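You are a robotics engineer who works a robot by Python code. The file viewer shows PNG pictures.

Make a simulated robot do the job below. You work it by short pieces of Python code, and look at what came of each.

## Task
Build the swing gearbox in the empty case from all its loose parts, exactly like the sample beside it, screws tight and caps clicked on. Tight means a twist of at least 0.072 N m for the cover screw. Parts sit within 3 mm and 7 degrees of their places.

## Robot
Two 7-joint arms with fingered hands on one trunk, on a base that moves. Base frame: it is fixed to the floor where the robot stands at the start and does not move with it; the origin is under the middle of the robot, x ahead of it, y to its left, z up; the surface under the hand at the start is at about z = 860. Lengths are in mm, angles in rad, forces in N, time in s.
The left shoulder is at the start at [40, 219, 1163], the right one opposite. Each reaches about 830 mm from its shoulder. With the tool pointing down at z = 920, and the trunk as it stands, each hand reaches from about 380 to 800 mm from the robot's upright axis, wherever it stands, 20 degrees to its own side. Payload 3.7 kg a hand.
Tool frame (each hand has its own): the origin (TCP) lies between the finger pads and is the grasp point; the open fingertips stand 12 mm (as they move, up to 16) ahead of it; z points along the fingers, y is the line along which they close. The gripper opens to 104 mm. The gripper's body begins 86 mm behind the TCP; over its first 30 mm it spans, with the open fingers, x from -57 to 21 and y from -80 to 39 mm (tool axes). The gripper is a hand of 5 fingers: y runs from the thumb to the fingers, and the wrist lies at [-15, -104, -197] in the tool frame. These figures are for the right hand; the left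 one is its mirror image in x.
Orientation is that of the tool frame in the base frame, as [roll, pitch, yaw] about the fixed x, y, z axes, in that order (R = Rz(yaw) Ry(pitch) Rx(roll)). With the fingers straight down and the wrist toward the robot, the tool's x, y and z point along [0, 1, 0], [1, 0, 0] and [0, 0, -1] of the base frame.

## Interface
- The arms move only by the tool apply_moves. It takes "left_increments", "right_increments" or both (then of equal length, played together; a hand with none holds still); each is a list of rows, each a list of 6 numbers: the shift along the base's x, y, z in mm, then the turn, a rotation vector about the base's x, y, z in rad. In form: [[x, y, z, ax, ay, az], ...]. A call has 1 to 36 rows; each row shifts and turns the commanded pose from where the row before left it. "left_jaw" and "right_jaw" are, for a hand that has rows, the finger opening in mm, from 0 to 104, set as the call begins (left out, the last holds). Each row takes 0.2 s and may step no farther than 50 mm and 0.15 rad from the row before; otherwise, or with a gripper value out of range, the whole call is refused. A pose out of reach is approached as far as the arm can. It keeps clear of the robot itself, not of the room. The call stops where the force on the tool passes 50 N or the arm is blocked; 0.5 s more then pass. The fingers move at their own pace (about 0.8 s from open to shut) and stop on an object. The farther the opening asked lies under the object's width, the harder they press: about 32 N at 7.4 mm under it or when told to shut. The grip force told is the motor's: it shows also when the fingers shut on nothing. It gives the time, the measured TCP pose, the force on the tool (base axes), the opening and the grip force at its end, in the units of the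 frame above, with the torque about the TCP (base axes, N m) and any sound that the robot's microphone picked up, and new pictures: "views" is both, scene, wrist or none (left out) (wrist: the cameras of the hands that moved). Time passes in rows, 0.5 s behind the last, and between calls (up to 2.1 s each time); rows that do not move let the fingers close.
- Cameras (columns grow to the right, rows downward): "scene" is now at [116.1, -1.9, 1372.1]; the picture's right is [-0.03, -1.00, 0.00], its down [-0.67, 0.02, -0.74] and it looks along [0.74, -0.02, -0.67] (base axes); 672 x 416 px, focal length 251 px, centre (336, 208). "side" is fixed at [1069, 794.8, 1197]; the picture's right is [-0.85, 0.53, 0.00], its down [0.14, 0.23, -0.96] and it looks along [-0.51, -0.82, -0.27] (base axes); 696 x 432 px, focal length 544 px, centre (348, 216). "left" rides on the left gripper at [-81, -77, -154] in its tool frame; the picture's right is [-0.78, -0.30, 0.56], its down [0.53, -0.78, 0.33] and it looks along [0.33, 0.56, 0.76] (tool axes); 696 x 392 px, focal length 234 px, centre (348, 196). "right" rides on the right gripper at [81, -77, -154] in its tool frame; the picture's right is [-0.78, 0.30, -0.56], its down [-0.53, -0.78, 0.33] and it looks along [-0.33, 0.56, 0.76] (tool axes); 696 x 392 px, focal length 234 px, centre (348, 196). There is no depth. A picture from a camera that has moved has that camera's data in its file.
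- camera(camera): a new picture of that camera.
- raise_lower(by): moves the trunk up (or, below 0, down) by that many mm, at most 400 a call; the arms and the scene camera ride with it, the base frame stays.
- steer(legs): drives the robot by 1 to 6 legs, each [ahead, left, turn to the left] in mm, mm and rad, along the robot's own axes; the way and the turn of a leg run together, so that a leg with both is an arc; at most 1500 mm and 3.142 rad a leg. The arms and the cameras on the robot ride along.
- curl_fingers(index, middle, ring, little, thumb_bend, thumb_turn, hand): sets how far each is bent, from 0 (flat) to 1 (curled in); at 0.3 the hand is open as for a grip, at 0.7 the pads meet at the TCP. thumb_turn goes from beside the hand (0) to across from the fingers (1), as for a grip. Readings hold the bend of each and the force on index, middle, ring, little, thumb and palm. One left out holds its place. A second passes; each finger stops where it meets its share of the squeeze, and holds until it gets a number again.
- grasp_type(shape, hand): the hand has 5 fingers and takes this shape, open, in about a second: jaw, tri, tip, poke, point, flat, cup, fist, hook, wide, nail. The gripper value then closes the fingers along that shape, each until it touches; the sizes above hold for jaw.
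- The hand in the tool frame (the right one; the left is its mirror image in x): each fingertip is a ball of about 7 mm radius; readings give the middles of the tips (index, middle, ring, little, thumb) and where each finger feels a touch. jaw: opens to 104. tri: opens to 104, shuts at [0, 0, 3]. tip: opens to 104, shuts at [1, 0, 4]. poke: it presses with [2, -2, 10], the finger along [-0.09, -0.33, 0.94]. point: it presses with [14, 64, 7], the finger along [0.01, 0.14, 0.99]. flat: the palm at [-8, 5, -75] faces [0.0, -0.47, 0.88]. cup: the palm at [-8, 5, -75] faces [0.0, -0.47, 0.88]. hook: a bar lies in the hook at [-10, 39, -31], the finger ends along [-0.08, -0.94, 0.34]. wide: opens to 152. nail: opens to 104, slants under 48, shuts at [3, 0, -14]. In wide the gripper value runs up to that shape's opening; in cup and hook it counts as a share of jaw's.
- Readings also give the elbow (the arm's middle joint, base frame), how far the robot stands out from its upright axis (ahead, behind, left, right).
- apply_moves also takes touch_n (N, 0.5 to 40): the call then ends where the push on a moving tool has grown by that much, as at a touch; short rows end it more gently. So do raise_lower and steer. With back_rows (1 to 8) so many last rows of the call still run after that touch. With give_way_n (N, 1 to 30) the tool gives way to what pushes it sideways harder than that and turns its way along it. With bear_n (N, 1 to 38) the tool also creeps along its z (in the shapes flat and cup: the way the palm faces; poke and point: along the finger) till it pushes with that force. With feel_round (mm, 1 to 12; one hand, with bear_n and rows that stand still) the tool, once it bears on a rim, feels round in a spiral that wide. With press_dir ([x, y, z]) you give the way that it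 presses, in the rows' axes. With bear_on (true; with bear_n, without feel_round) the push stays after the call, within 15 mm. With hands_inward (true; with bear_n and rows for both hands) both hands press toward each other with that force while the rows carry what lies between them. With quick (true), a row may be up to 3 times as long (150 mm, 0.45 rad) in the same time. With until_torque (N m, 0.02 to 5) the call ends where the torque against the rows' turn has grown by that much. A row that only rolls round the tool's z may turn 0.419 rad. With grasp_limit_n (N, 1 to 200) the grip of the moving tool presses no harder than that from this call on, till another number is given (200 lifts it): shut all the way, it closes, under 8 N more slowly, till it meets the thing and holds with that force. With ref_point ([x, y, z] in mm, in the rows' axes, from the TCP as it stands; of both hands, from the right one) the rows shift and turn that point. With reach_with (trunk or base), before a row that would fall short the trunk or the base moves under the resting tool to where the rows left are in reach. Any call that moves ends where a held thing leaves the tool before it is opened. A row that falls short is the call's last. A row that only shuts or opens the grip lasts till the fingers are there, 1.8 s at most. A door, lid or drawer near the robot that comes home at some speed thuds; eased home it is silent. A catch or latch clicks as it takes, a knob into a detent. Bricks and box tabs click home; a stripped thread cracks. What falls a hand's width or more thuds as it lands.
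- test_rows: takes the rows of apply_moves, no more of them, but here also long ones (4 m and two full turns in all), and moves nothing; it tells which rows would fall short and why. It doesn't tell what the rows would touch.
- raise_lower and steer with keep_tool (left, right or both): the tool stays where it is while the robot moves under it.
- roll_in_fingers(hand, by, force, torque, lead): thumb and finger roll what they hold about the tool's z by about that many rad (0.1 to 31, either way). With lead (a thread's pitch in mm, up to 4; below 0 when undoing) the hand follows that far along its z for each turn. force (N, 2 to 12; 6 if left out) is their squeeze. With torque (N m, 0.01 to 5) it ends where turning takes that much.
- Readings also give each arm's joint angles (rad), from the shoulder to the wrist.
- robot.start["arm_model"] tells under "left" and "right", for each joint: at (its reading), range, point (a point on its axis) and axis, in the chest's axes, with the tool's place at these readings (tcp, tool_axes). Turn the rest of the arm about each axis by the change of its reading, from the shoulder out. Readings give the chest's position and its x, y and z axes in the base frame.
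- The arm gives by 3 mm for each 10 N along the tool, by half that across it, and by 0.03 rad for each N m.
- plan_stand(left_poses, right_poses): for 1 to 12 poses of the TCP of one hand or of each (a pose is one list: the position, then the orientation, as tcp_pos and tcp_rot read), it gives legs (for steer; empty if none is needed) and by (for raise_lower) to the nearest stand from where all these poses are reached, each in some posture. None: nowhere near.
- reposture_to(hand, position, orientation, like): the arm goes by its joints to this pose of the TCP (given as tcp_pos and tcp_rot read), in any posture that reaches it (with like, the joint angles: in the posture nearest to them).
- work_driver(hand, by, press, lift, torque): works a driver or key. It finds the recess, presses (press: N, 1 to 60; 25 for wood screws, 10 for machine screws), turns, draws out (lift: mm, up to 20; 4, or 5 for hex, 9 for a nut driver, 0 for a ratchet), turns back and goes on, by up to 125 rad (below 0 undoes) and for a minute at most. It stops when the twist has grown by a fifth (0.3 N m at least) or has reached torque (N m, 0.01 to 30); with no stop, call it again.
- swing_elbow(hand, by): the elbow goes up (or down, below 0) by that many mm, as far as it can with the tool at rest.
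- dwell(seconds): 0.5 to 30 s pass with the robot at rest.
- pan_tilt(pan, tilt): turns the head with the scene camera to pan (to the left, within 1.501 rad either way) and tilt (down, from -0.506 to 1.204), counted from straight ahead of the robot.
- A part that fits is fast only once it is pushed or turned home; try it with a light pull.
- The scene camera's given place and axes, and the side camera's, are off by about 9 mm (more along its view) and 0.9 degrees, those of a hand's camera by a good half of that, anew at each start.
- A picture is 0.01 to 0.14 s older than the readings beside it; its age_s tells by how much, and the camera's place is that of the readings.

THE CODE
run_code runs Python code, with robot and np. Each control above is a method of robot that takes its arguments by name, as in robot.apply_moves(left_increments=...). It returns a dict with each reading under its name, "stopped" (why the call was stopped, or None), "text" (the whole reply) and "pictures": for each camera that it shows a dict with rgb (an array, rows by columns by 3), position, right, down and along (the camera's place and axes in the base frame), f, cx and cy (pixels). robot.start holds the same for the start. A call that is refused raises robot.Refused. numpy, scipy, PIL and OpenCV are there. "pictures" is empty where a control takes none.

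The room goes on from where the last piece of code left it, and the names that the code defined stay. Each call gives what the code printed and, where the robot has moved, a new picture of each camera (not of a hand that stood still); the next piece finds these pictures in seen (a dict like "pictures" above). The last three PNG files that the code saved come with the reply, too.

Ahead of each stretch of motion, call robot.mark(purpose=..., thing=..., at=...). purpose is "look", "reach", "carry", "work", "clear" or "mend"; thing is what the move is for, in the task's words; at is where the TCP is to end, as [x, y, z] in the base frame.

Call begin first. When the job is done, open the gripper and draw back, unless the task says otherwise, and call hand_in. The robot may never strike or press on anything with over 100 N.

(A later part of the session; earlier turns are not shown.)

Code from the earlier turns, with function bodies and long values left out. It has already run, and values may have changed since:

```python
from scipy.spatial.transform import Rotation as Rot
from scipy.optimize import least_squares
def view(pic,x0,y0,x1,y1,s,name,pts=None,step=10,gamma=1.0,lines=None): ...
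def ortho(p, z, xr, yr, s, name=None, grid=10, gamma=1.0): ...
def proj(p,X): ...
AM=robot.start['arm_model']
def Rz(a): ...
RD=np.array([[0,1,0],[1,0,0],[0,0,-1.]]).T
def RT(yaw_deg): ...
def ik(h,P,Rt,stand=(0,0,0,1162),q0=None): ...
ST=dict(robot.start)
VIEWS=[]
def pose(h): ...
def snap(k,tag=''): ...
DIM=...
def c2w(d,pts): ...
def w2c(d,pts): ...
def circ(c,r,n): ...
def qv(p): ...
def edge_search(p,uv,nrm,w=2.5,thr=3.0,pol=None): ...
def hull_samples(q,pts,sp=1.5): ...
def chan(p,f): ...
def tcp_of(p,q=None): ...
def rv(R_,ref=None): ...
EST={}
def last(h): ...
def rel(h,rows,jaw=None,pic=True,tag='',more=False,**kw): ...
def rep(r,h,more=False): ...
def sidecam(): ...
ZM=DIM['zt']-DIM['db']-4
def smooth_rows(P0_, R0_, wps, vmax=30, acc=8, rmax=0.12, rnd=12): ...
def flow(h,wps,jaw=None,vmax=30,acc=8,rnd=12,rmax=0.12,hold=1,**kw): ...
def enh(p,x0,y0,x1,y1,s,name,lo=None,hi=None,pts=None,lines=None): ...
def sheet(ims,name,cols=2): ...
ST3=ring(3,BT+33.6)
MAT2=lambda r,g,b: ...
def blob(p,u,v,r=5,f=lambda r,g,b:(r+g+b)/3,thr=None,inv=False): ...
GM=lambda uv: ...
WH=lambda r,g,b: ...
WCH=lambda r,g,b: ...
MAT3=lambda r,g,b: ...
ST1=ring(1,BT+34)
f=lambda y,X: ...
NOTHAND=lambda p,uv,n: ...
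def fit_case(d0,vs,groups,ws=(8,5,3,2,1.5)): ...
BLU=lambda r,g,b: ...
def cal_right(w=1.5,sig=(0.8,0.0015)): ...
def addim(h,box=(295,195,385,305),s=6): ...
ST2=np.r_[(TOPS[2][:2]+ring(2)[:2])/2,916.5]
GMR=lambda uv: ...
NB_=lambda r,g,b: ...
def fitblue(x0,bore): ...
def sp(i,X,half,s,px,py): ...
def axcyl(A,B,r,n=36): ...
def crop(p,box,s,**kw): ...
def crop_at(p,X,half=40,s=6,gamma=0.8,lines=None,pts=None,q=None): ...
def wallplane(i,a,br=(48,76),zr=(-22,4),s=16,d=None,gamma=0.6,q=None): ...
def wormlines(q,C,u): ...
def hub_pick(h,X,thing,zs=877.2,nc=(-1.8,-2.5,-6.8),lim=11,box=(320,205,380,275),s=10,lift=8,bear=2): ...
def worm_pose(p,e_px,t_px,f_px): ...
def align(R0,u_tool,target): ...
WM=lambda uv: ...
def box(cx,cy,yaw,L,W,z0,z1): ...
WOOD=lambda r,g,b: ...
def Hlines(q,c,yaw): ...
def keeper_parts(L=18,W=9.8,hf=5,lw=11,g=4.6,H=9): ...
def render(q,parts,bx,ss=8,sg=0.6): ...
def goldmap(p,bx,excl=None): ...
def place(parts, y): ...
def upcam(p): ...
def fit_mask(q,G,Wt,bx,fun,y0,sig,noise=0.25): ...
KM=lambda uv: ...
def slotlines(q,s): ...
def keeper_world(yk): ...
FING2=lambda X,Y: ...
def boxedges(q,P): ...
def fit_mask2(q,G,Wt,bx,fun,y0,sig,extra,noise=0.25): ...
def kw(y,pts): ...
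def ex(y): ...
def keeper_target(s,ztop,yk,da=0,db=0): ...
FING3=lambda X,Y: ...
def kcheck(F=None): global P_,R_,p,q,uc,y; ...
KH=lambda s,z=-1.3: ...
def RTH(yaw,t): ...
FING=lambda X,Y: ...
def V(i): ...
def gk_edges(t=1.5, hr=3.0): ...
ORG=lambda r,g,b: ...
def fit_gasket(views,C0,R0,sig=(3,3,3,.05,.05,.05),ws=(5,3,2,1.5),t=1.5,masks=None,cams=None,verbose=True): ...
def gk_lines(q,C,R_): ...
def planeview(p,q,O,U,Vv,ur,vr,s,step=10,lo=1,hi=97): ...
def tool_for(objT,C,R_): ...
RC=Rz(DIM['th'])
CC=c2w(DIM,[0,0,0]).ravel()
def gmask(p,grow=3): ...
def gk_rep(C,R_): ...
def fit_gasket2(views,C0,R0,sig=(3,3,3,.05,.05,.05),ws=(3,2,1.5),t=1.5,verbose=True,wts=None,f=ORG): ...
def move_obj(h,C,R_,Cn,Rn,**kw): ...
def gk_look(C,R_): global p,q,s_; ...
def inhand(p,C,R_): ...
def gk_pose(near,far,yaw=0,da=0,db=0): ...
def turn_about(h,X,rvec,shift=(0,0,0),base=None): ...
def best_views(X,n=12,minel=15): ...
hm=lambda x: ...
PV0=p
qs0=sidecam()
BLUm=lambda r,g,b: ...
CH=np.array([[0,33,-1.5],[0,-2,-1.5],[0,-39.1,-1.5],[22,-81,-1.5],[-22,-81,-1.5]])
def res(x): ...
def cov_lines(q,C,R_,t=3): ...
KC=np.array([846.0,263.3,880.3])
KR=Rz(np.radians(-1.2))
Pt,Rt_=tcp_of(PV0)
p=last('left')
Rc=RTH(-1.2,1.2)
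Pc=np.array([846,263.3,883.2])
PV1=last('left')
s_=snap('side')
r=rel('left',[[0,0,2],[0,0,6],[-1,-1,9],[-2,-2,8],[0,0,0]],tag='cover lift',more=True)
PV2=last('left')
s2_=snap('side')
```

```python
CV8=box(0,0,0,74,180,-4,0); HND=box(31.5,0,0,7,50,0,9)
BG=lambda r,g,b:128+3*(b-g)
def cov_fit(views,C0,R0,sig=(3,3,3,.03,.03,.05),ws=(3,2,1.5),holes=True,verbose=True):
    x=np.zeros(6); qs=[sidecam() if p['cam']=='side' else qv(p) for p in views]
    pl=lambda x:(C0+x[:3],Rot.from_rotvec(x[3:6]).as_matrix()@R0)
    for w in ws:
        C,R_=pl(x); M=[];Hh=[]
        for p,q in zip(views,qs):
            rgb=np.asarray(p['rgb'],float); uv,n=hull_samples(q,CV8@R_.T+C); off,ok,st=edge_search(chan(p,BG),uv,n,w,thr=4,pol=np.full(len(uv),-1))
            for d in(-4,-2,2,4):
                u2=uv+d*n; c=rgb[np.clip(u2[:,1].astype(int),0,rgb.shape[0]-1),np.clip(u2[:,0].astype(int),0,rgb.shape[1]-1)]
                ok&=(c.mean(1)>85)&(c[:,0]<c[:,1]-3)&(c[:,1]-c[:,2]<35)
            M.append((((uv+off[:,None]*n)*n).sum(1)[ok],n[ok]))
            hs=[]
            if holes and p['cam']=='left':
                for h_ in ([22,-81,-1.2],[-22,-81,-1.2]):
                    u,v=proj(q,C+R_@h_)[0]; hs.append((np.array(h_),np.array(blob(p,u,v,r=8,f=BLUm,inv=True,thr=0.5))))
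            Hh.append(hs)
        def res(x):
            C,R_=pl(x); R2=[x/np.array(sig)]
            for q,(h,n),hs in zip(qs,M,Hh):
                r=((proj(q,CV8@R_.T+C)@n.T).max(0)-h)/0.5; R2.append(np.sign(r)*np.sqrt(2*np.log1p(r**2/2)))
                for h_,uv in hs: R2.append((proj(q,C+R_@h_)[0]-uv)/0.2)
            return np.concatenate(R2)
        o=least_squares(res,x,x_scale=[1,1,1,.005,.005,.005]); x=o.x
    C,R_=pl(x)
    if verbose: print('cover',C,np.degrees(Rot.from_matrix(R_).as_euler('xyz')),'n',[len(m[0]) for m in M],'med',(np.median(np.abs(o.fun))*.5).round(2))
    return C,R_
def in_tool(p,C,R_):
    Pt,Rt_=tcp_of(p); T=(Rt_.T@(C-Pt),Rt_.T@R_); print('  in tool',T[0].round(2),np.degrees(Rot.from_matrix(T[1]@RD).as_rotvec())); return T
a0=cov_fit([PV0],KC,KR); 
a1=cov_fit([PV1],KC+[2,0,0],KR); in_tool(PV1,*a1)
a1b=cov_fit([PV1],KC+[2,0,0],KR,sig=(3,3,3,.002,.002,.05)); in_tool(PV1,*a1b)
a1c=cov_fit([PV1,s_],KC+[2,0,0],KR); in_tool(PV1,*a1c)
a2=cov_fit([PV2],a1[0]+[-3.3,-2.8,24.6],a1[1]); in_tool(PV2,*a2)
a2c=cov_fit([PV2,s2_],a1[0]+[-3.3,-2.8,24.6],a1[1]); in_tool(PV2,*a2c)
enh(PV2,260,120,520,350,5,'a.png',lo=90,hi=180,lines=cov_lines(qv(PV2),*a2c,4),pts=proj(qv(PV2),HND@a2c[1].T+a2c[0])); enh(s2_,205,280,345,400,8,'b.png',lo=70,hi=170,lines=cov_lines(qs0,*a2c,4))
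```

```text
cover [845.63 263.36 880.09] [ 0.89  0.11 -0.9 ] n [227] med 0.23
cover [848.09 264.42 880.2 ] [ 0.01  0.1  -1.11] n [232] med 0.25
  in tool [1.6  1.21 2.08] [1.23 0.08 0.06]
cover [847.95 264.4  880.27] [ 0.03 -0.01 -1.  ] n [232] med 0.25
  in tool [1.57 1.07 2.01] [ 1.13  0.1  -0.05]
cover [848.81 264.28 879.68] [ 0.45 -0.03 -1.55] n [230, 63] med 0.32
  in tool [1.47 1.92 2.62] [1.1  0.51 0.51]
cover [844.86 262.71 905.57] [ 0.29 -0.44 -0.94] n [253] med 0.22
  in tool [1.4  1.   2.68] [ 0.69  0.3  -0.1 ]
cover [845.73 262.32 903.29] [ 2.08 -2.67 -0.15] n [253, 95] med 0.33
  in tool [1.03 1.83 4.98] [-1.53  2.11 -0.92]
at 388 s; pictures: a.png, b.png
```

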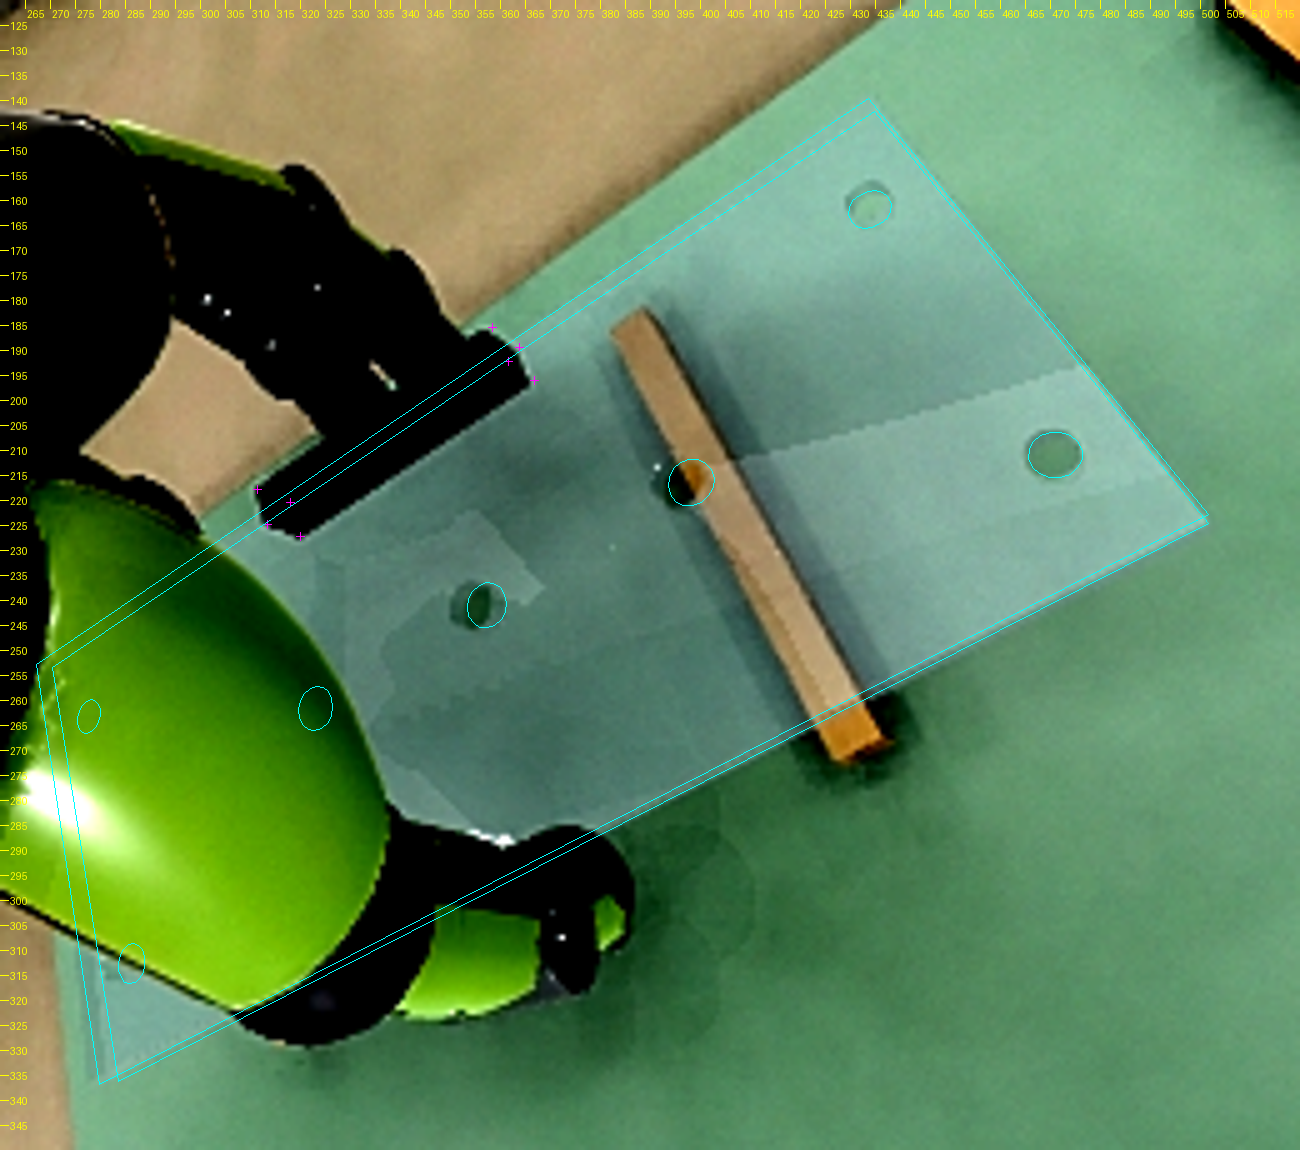

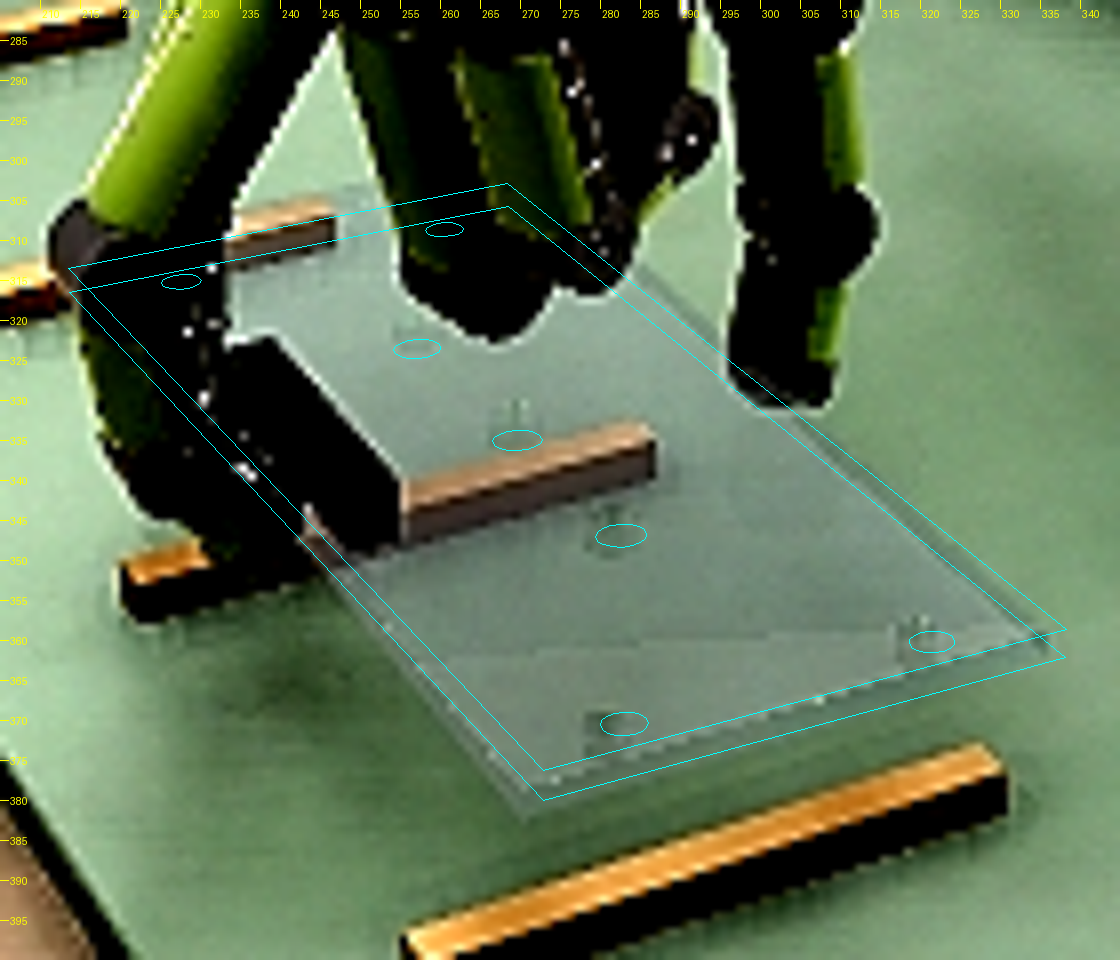

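```python
CT=(np.array([1.5,1.05,2.3]),Rot.from_rotvec(np.radians([1.0,0.15,-0.07])).as_matrix()@RD.T)
print(ST1,ST2,ST3,[w2c(DIM,x) for x in (ST1,ST2,ST3)])
ims=[]
for i in (196,222,218,234,235):
    v=VIEWS[i]; q_=sidecam() if v['cam']=='side' else qv(v)
    for b in (33,-2,-39.1):
        L=[proj(q_,c2w(DIM,np.vstack([circ([0,b,z],2.5,16)[0]]*2)[:17])) for z in (15.5,0)]
        ims.append(crop_at(v,c2w(DIM,[0,b,10]),14,11,q=q_,lines=L))
sheet([ims[3*j+k] for k in range(3) for j in range(5)],'a.png',5)
```

```text
[596.43  59.72 916.51] [601.08  24.85 916.5 ] [606.52 -11.67 916.11] [array([[ 0.  , 33.02, 15.52]]), array([[-0.28, -2.15, 15.51]]), array([[  0.  , -39.07,  15.12]])]
at 388 s; pictures: a.png
```

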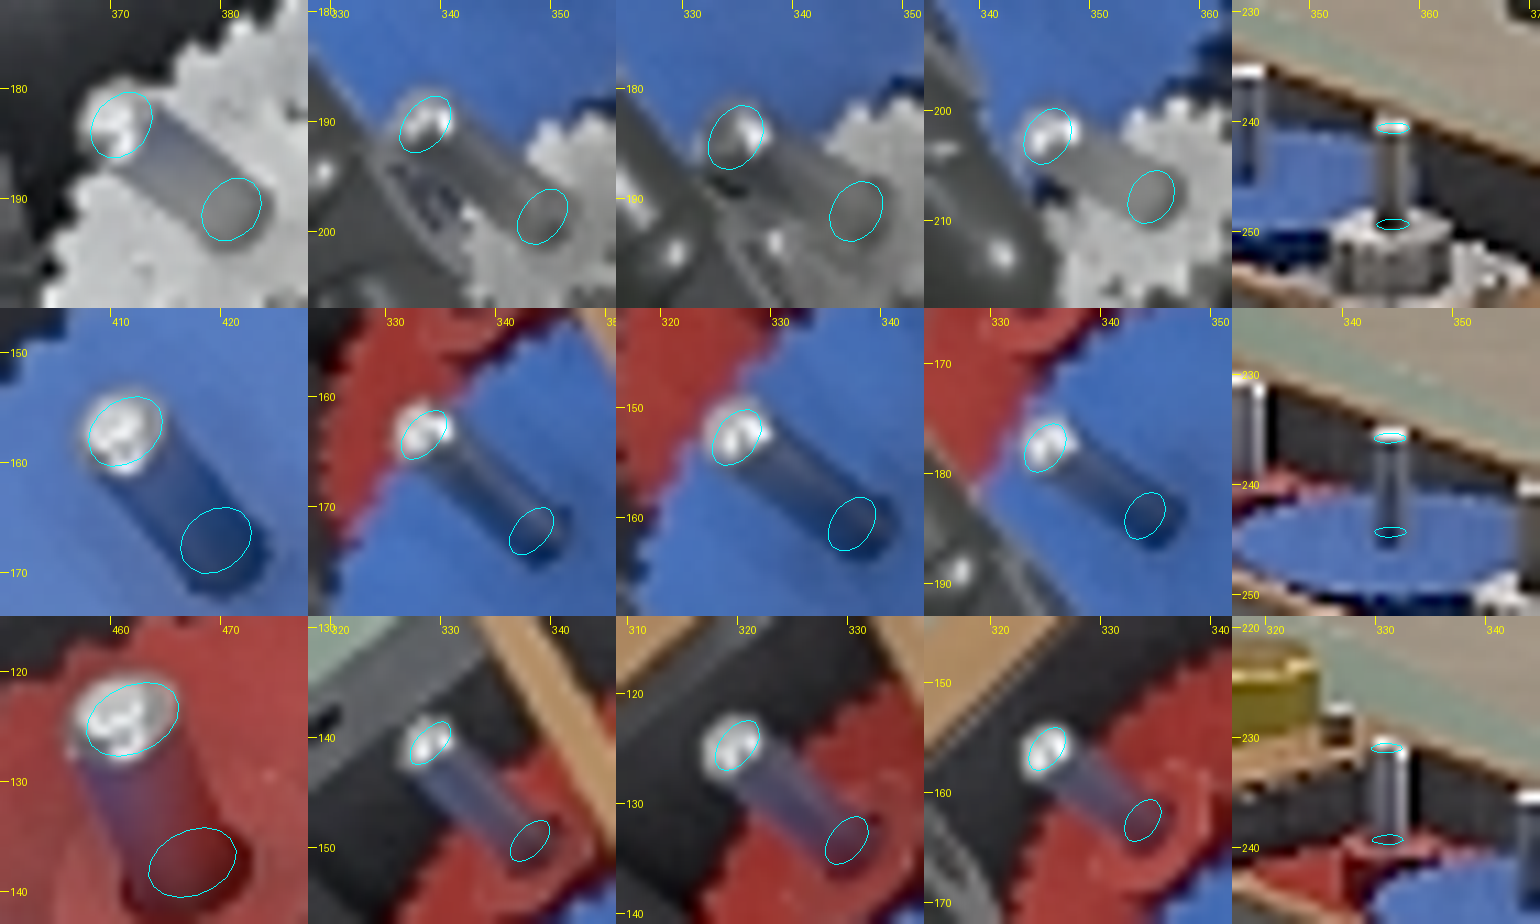

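```python
Ph,Rh=tool_for(CT,CC+[0,0,15.5+3+4],RC); print(Ph,rv(Rh))
wps=[(np.array([825,245,936.]),None),(Ph+[14,14,14],Rh),(Ph+[0,0,9],Rh),(Ph,Rh)]
robot.mark(purpose='carry',thing='cover',at=Ph.round().tolist())
r=flow('left',wps,vmax=28,acc=6,rmax=0.1,rnd=12,tag='cover over shafts'); rep(r,'left',True)
p=last('left'); s_=snap('side')
view(p,250,110,550,370,4.5,'a.png'); view(s_,280,190,420,290,9,'b.png')
```

```text
[600.18  25.39 925.78] [-0.08 -1.01  7.97]
rows 18
left t 388.7 stop stopped in row 3 (left hand): the held thing left the tool; the commanded pose is now the measured one tcp [839.1 256.1 914.6] rot [-0.07 -0.95 -1.08] F [-0.6, 0.7, -0.1] M [0.0, 0.0, -0.02] gap 31.3 grip 0.1 ff [0.0, 0.1, 0.1, 0.0, 0.1, 0.1] tips [-9.4, 23.6, 3.6] [0.0, -21.7, 3.0]
  extra {'stopped in row 3 (left hand)': 'the held thing left the tool; the commanded pose is now the measured one'}
   est [838.8  255.6  914.89] [-0.09 -0.95 -1.08] cmd [600.18  25.39 925.78]
left t 388.7 stop stopped in row 3 (left hand): the held thing left the tool; the commanded pose is now the measured one tcp [839.1 256.1 914.6] rot [-0.07 -0.95 -1.08] F [-0.6, 0.7, -0.1] M [0.0, 0.0, -0.02] gap 31.3 grip 0.1 ff [0.0, 0.1, 0.1, 0.0, 0.1, 0.1] tips [-9.4, 23.6, 3.6] [0.0, -21.7, 3.0]
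  tips [[-9.4, 23.6, 3.6], [9.1, 24.5, 3.6], [24.6, -7.0, -56.4], [35.7, -9.0, -62.1], [0.0, -21.7, 3.0]] q [1.515, 1.23, -1.44, 1.084, 1.264, -1.011, 0.419]
  extra {'stopped in row 3 (left hand)': 'the held thing left the tool; the commanded pose is now the measured one'}
at 389 s; pictures: scene, left, side, a.png, b.png
```

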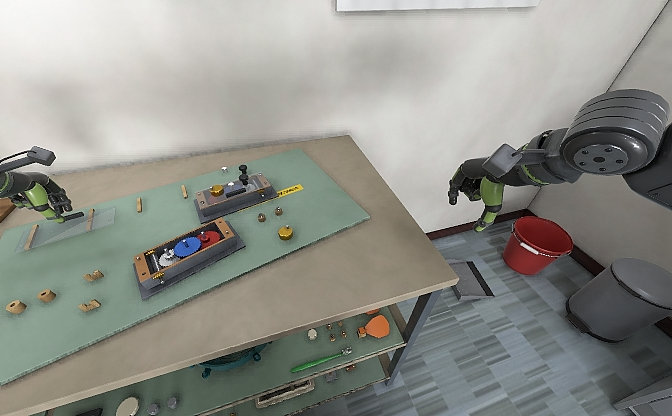

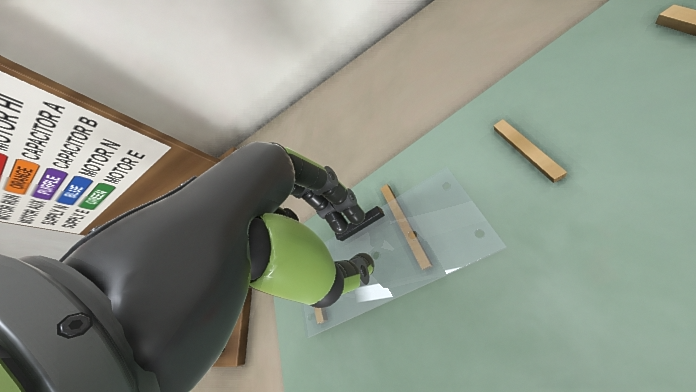

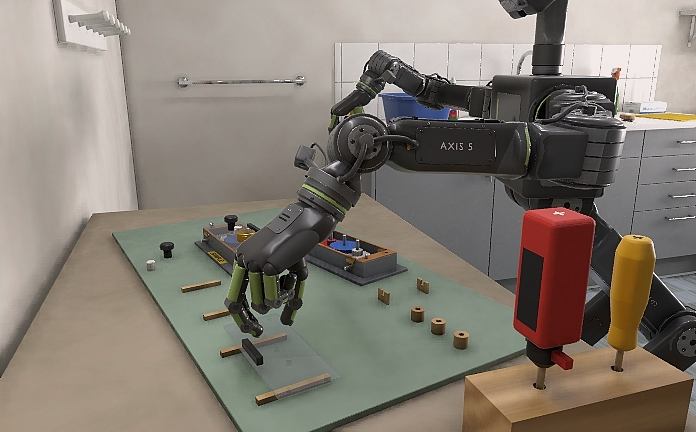

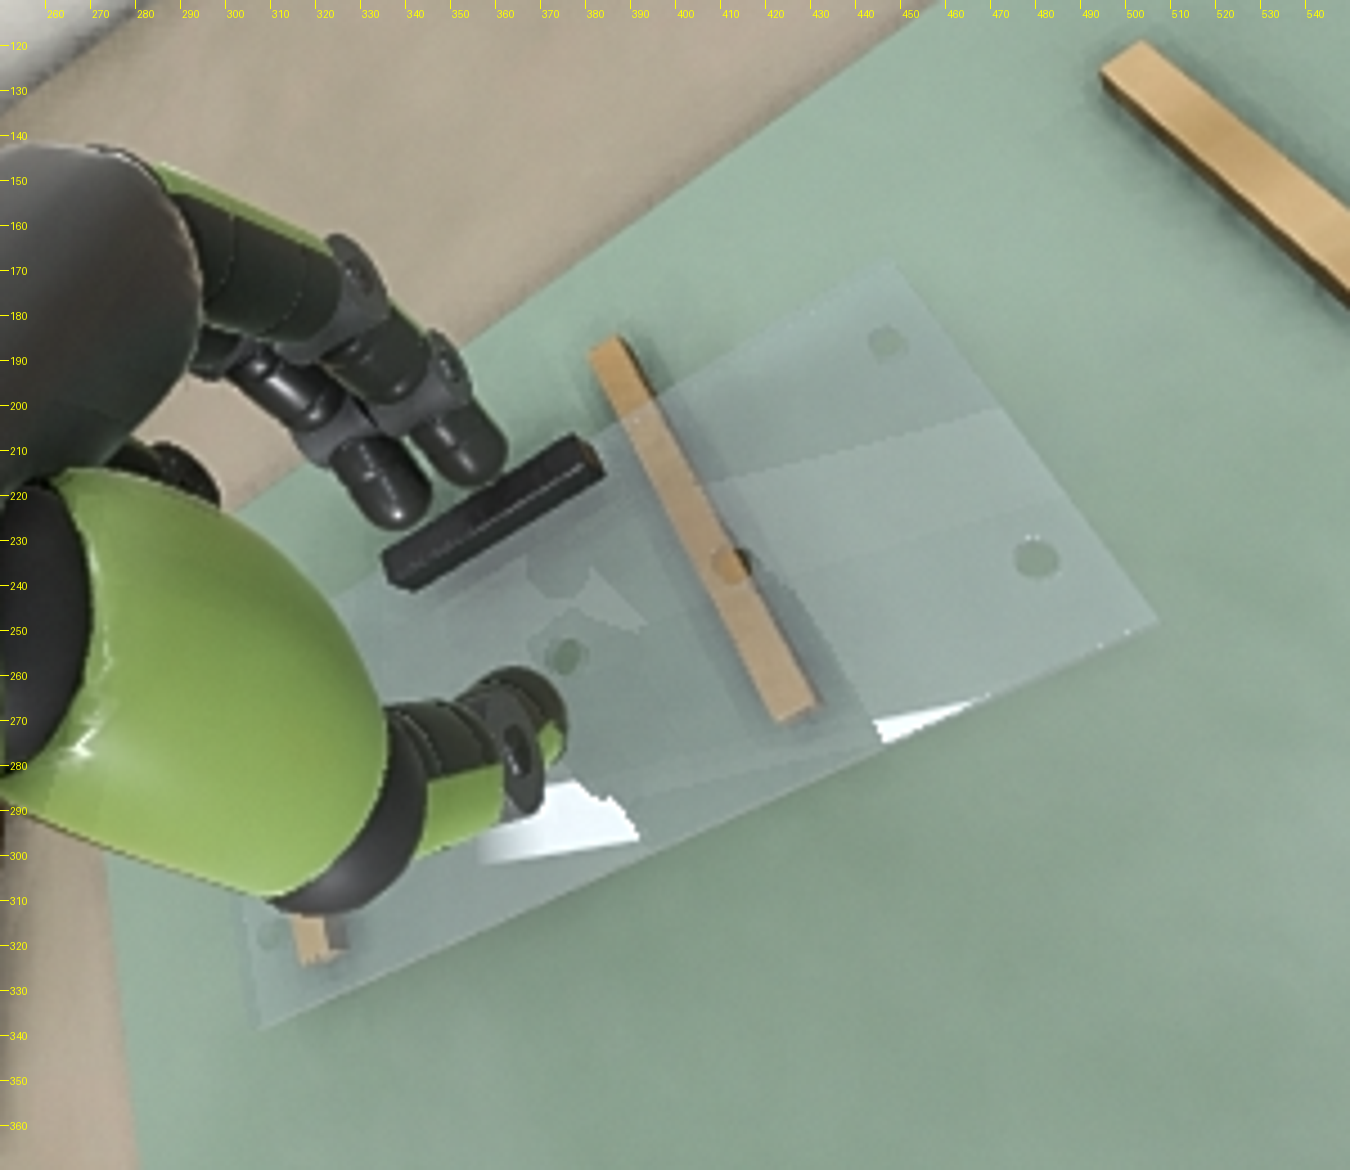

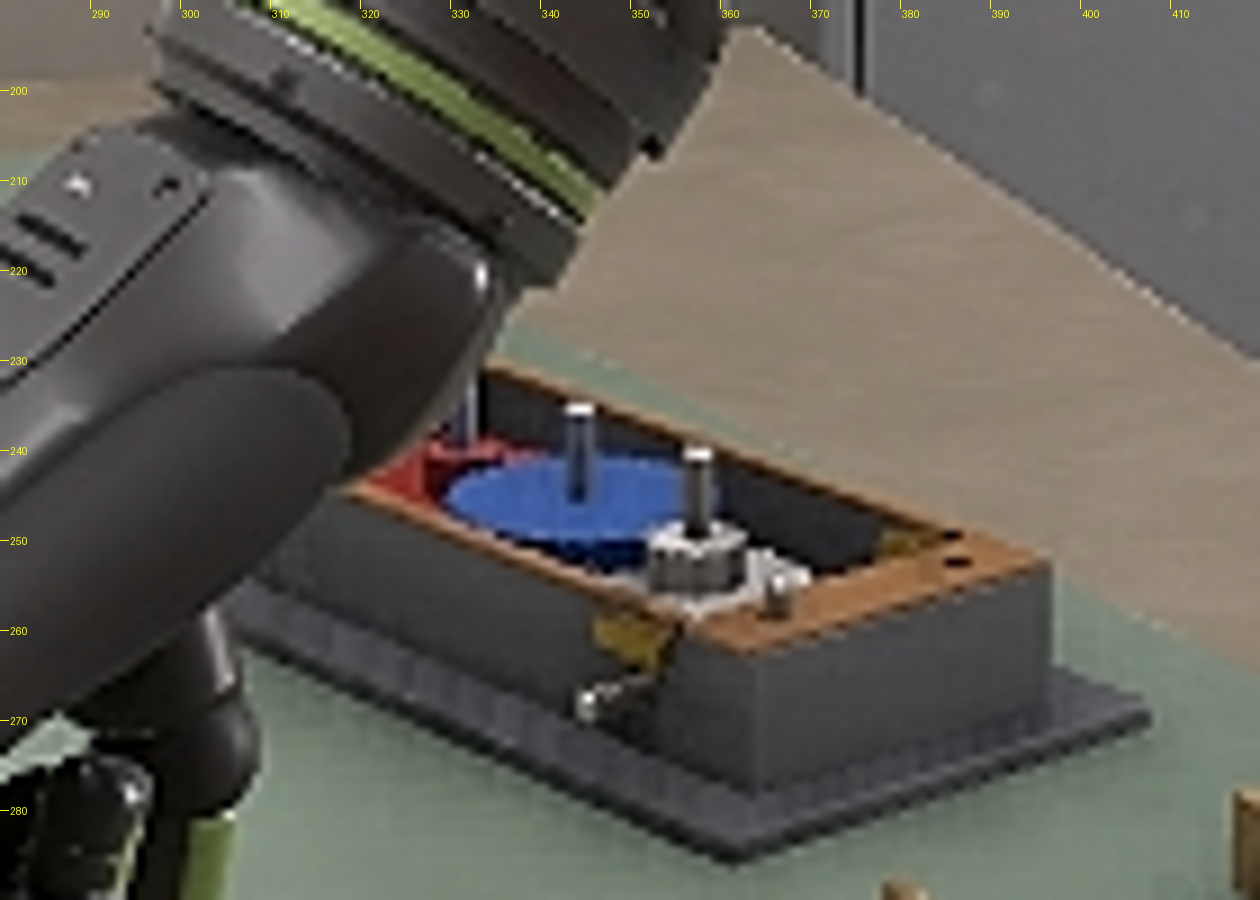

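```python
EST['left']=tcp_of(last('left')); PV3=snap('left'); s3_=snap('side'); q=qv(PV3)
Hb=[blob(PV3,u,v,r=7,f=BLUm,inv=True,thr=0.5) for u,v in [(375.5,256),(447.3,186),(480.3,234)]]
def res(x): return (proj(q,CH[[1,3,4]]@Rz(x[3]).T+x[:3])-np.array(Hb)).ravel()
o=least_squares(res,[835,260,880,0]); print(o.x,o.fun.round(2))
a3=cov_fit([PV3],o.x[:3],Rz(o.x[3]),sig=(3,3,3,.003,.003,.05))
ims=[ortho(qv(v),ZM,(780,1020),(130,420),2.6,grid=20) for v in (PV3,PV0)]+[ortho({**qs0,'rgb':s3_['rgb']},ZM,(780,1020),(130,420),2.6,grid=20),ortho(q,876,(780,1020),(130,420),2.6,grid=20)]
sheet(ims,'a.png',2)
view(s3_,170,290,350,432,7,'b.png')
```

```text
[833.36 259.69 888.84  -0.04] [ 0.93 -0.08 -0.78 -1.36 -0.07  1.24]
cover [833.36 259.69 888.84] [ 0.    0.   -2.49] n [189] med 0.48
at 390 s; pictures: a.png, b.png
```

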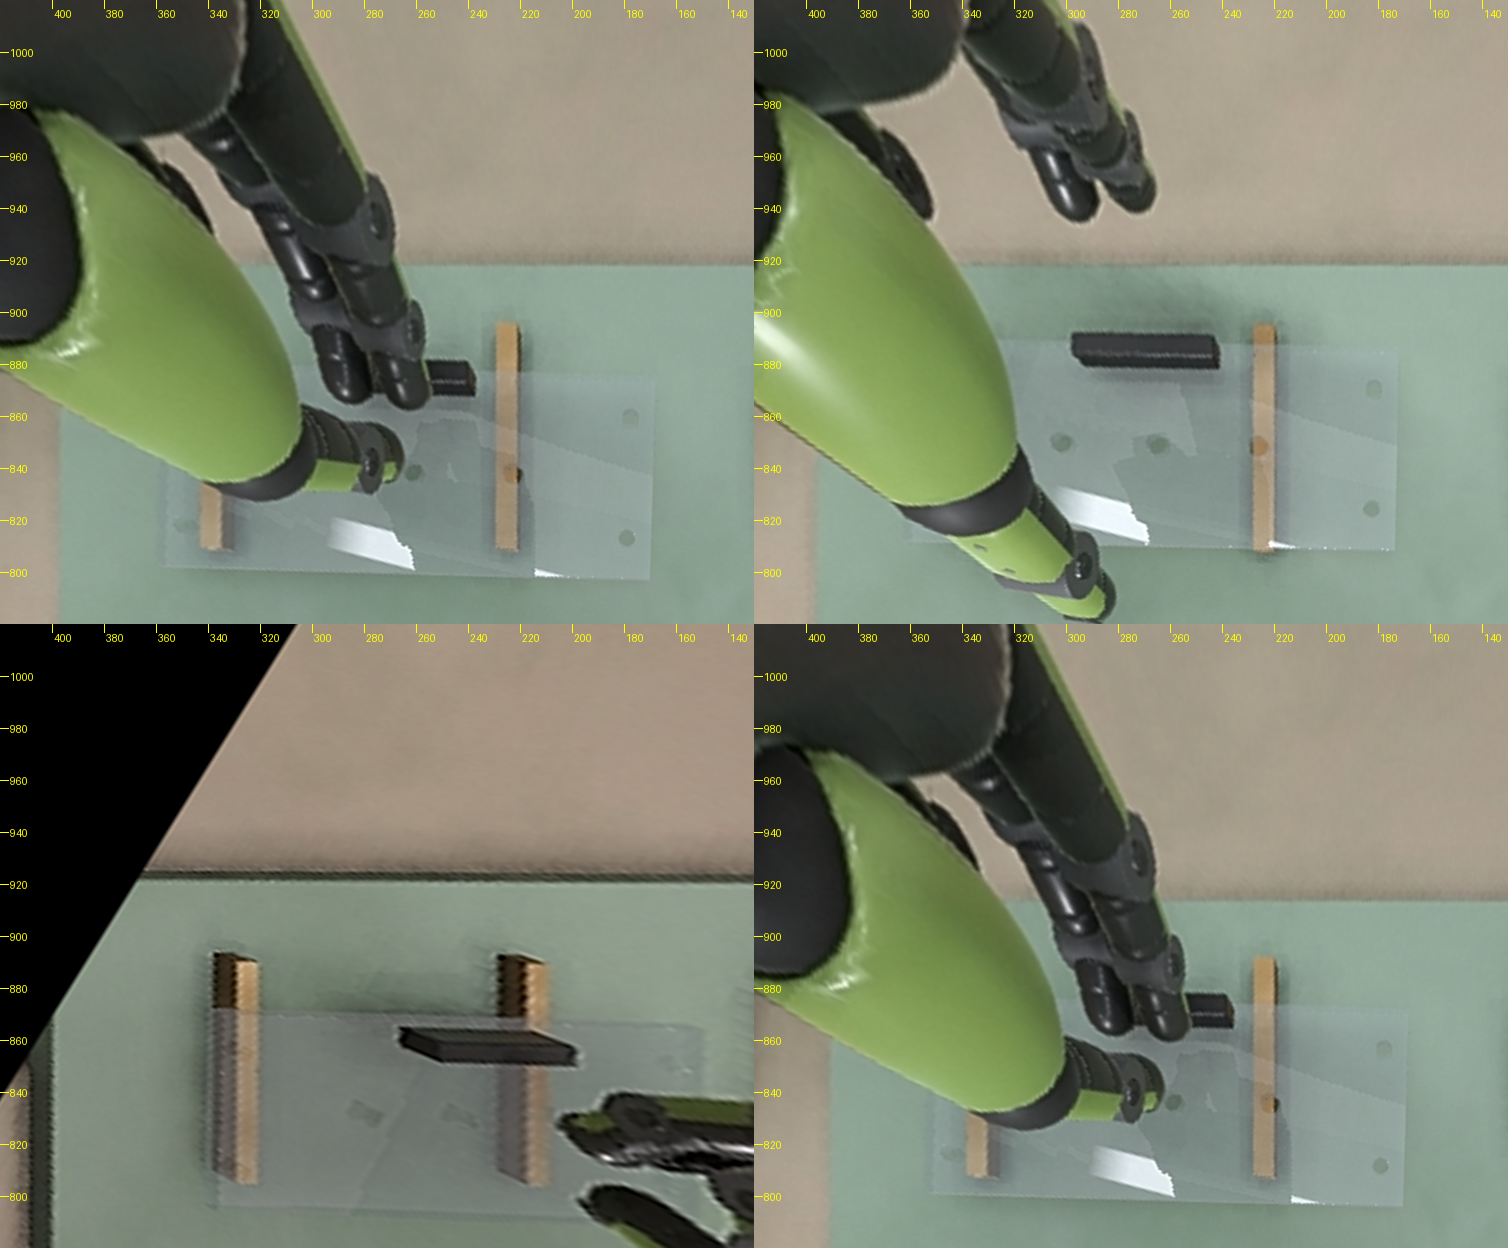

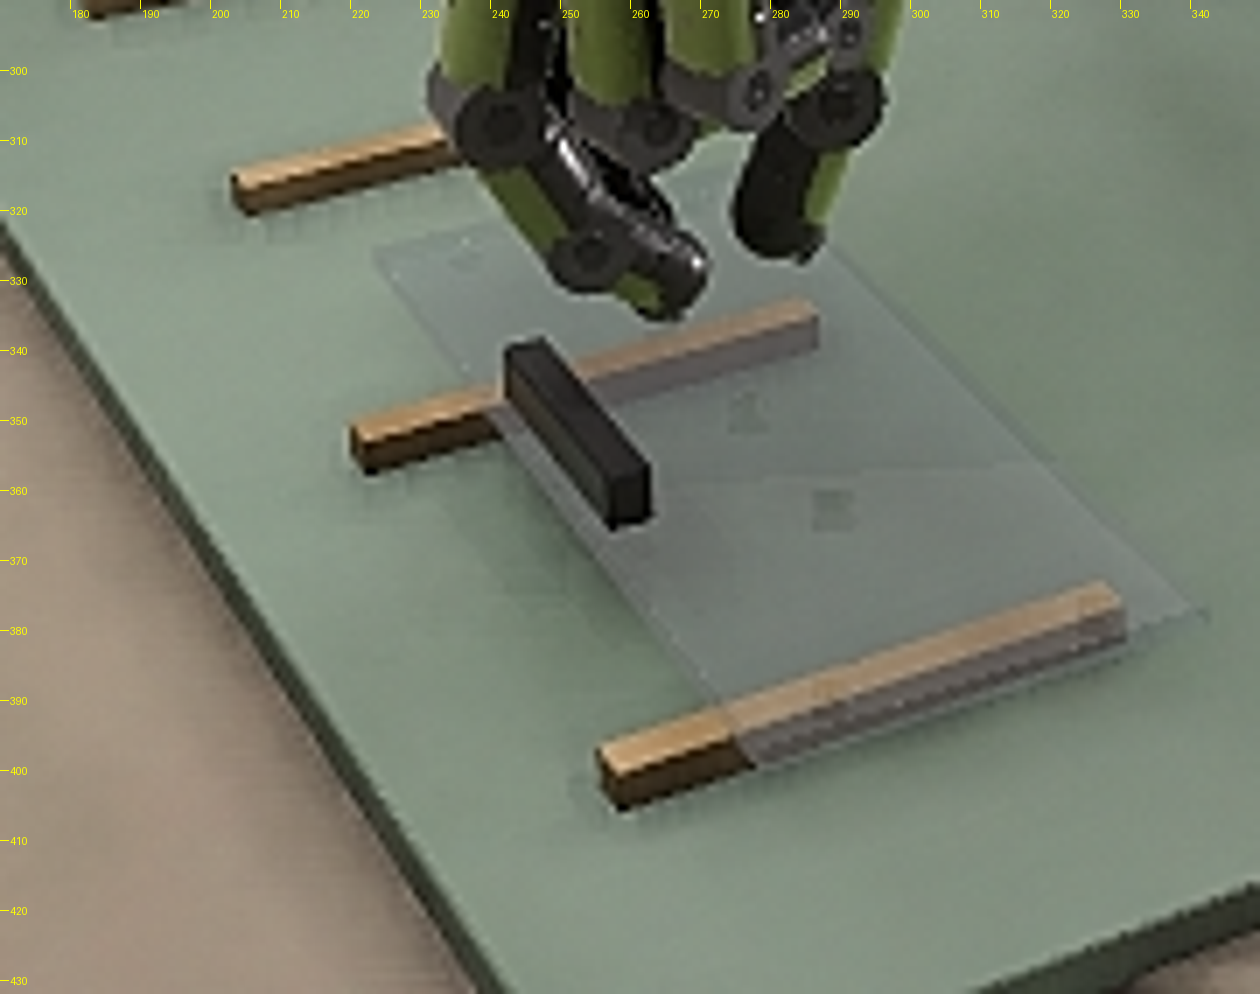

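```python
a3=cov_fit([PV3],np.array([834,260,879.8]),Rz(np.radians(-1.5)),sig=(3,3,1,.003,.003,.05))
enh(PV3,280,150,530,350,5,'a.png',lo=90,hi=190,lines=cov_lines(q,*a3,3.5))
print(EST['left'][0],pose('left')[0])
P1=np.array([a3[0][0]-1,a3[0][1],883.]); P2=np.array([883,a3[0][1]-1,882.3]); Rs=RTH(-1.4,1.0); Rg=RTH(-1.4,-1.5)
rows=smooth_rows(*EST['left'],[(P1,Rs),(P2,Rs),(P2+[0,0,-2.5],Rg)],20,5,0.1,3); print(robot.test_rows(left_increments=rows)['text'])
print(ik('left',P2,Rg,stand=(50.7,1.1,-29.7,1103.5),q0=ST['left_joint angles']), AM['left']['range'])
```

```text
cover [834.87 259.42 880.7 ] [ 0.01  0.1  -1.68] n [295] med 0.23
[838.49 255.1  915.17] [839.1 256.1 914.6]
every row is in reach
left fingertips at the last pose, as now bent (base frame): [[891.0, 251.0, 877.0], [892.0, 269.0, 877.0], [877.0, 285.0, 937.0], [876.0, 296.0, 943.0], [871.0, 260.0, 878.0]]
(np.float64(0.0021173453466616365), array([ 1.46,  0.92, -1.37,  0.48,  1.4 , -0.95,  0.06])) [[-1.15192, 2.96706], [-0.40143, 2.56563], [-2.56563, 2.56563], [0.03491, 2.51327], [-2.86234, 2.86234], [-2.00713, 2.00713], [-3.00197, 3.00197]]
at 390 s; pictures: scene, left, side, a.png
```

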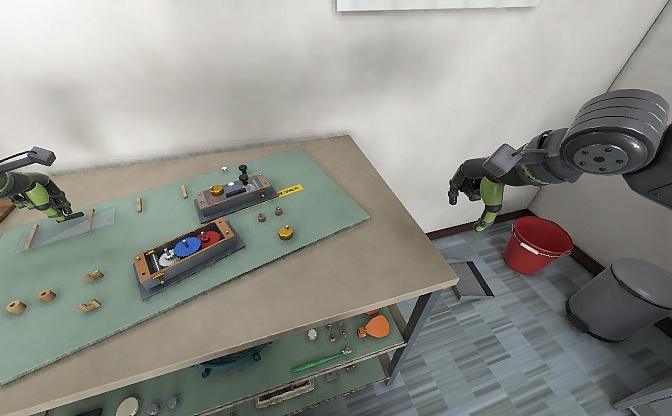

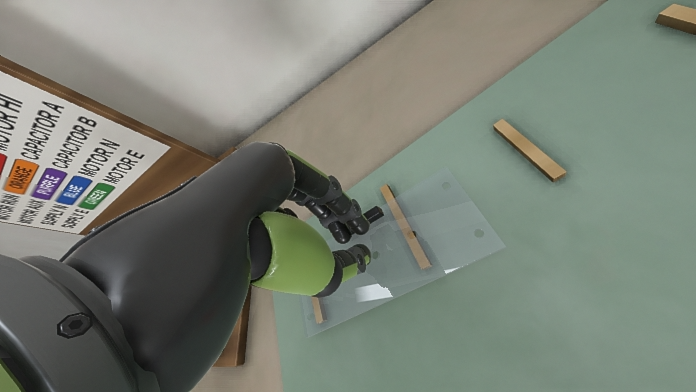

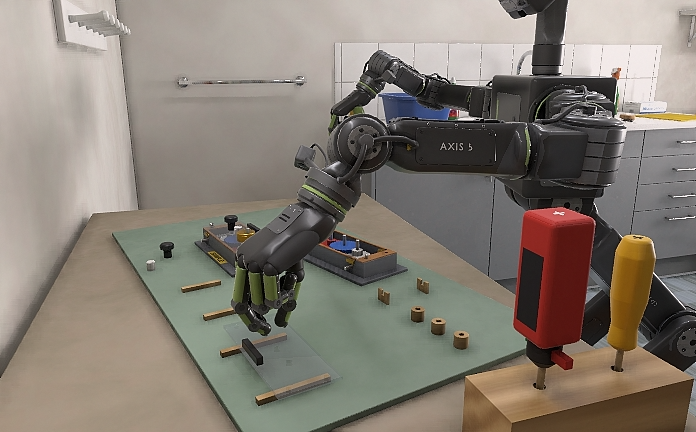

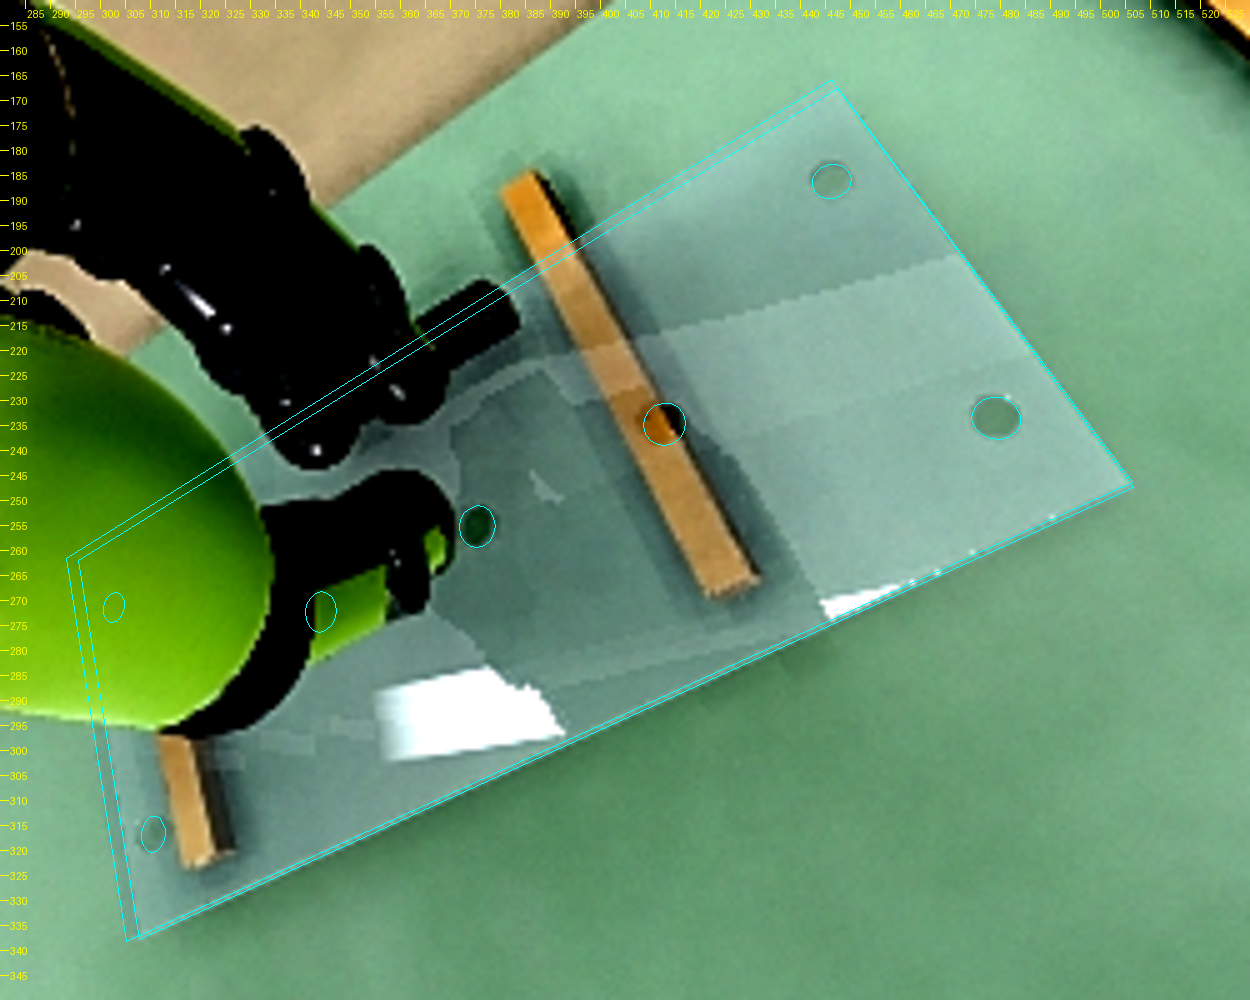

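```python
P1=np.array([834.9,259.6,882.6]); P2=np.array([882.5,258.4,882.6]); Rs=RTH(-1.5,1.0)
robot.mark(purpose='mend',thing='cover',at=P2.round().tolist())
P_,R_=EST['left']; Pa=np.array([P1[0],P1[1],904.])
rows=smooth_rows(P_,R_,[(Pa,Rs)],4,2,0.1,1)
rows+=smooth_rows(Pa,Rs,[(P1,Rs),(P2,Rs)],9,4,0.1,2.5)+[[0]*6]
r=rel('left',rows,jaw=84,tag='cover slid',more=True); PV4=last('left'); s4_=snap('side'); q=qv(PV4)
a4=cov_fit([PV4],np.array([877.5,258.5,880.5]),Rz(np.radians(-1.5)),sig=(5,3,1,.003,.003,.05),ws=(6,4,3,2,1.5),holes=False); in_tool(PV4,*a4)
enh(PV4,260,120,530,350,5,'a.png',lo=90,hi=190,lines=cov_lines(q,*a4,3.5)); view(s4_,160,300,330,425,7,'b.png')
```

```text
left t 393.1 stop None tcp [880.5 260.5 883.4] rot [-0.19 -1.06 -1.59] F [-0.4, 0.5, 0.3] M [0.01, 0.01, 0.02] gap 84.9 grip 0.0 ff [0.0, 0.1, 0.0, 0.0, 0.2, 0.0] tips [-9.1, 48.4, 3.6] [0.3, -49.8, 2.3]
  tips [[-9.1, 48.4, 3.6], [8.9, 49.1, 3.7], [24.6, -7.0, -56.4], [36.0, -7.8, -62.1], [0.3, -49.8, 2.3]] q [1.45, 1.04, -1.398, 0.702, 1.365, -0.913, 0.188]
   est [881.5  259.2  883.15] [-0.12 -1.03 -1.58] cmd [882.5 258.4 882.6]
cover [878.71 258.79 880.2 ] [-0.01 -0.   -1.53] n [136] med 0.58
  in tool [-0.24 -2.51  3.41] [ 1.03  0.18 -0.13]
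at 393 s; pictures: scene, left, side, a.png, b.png
```

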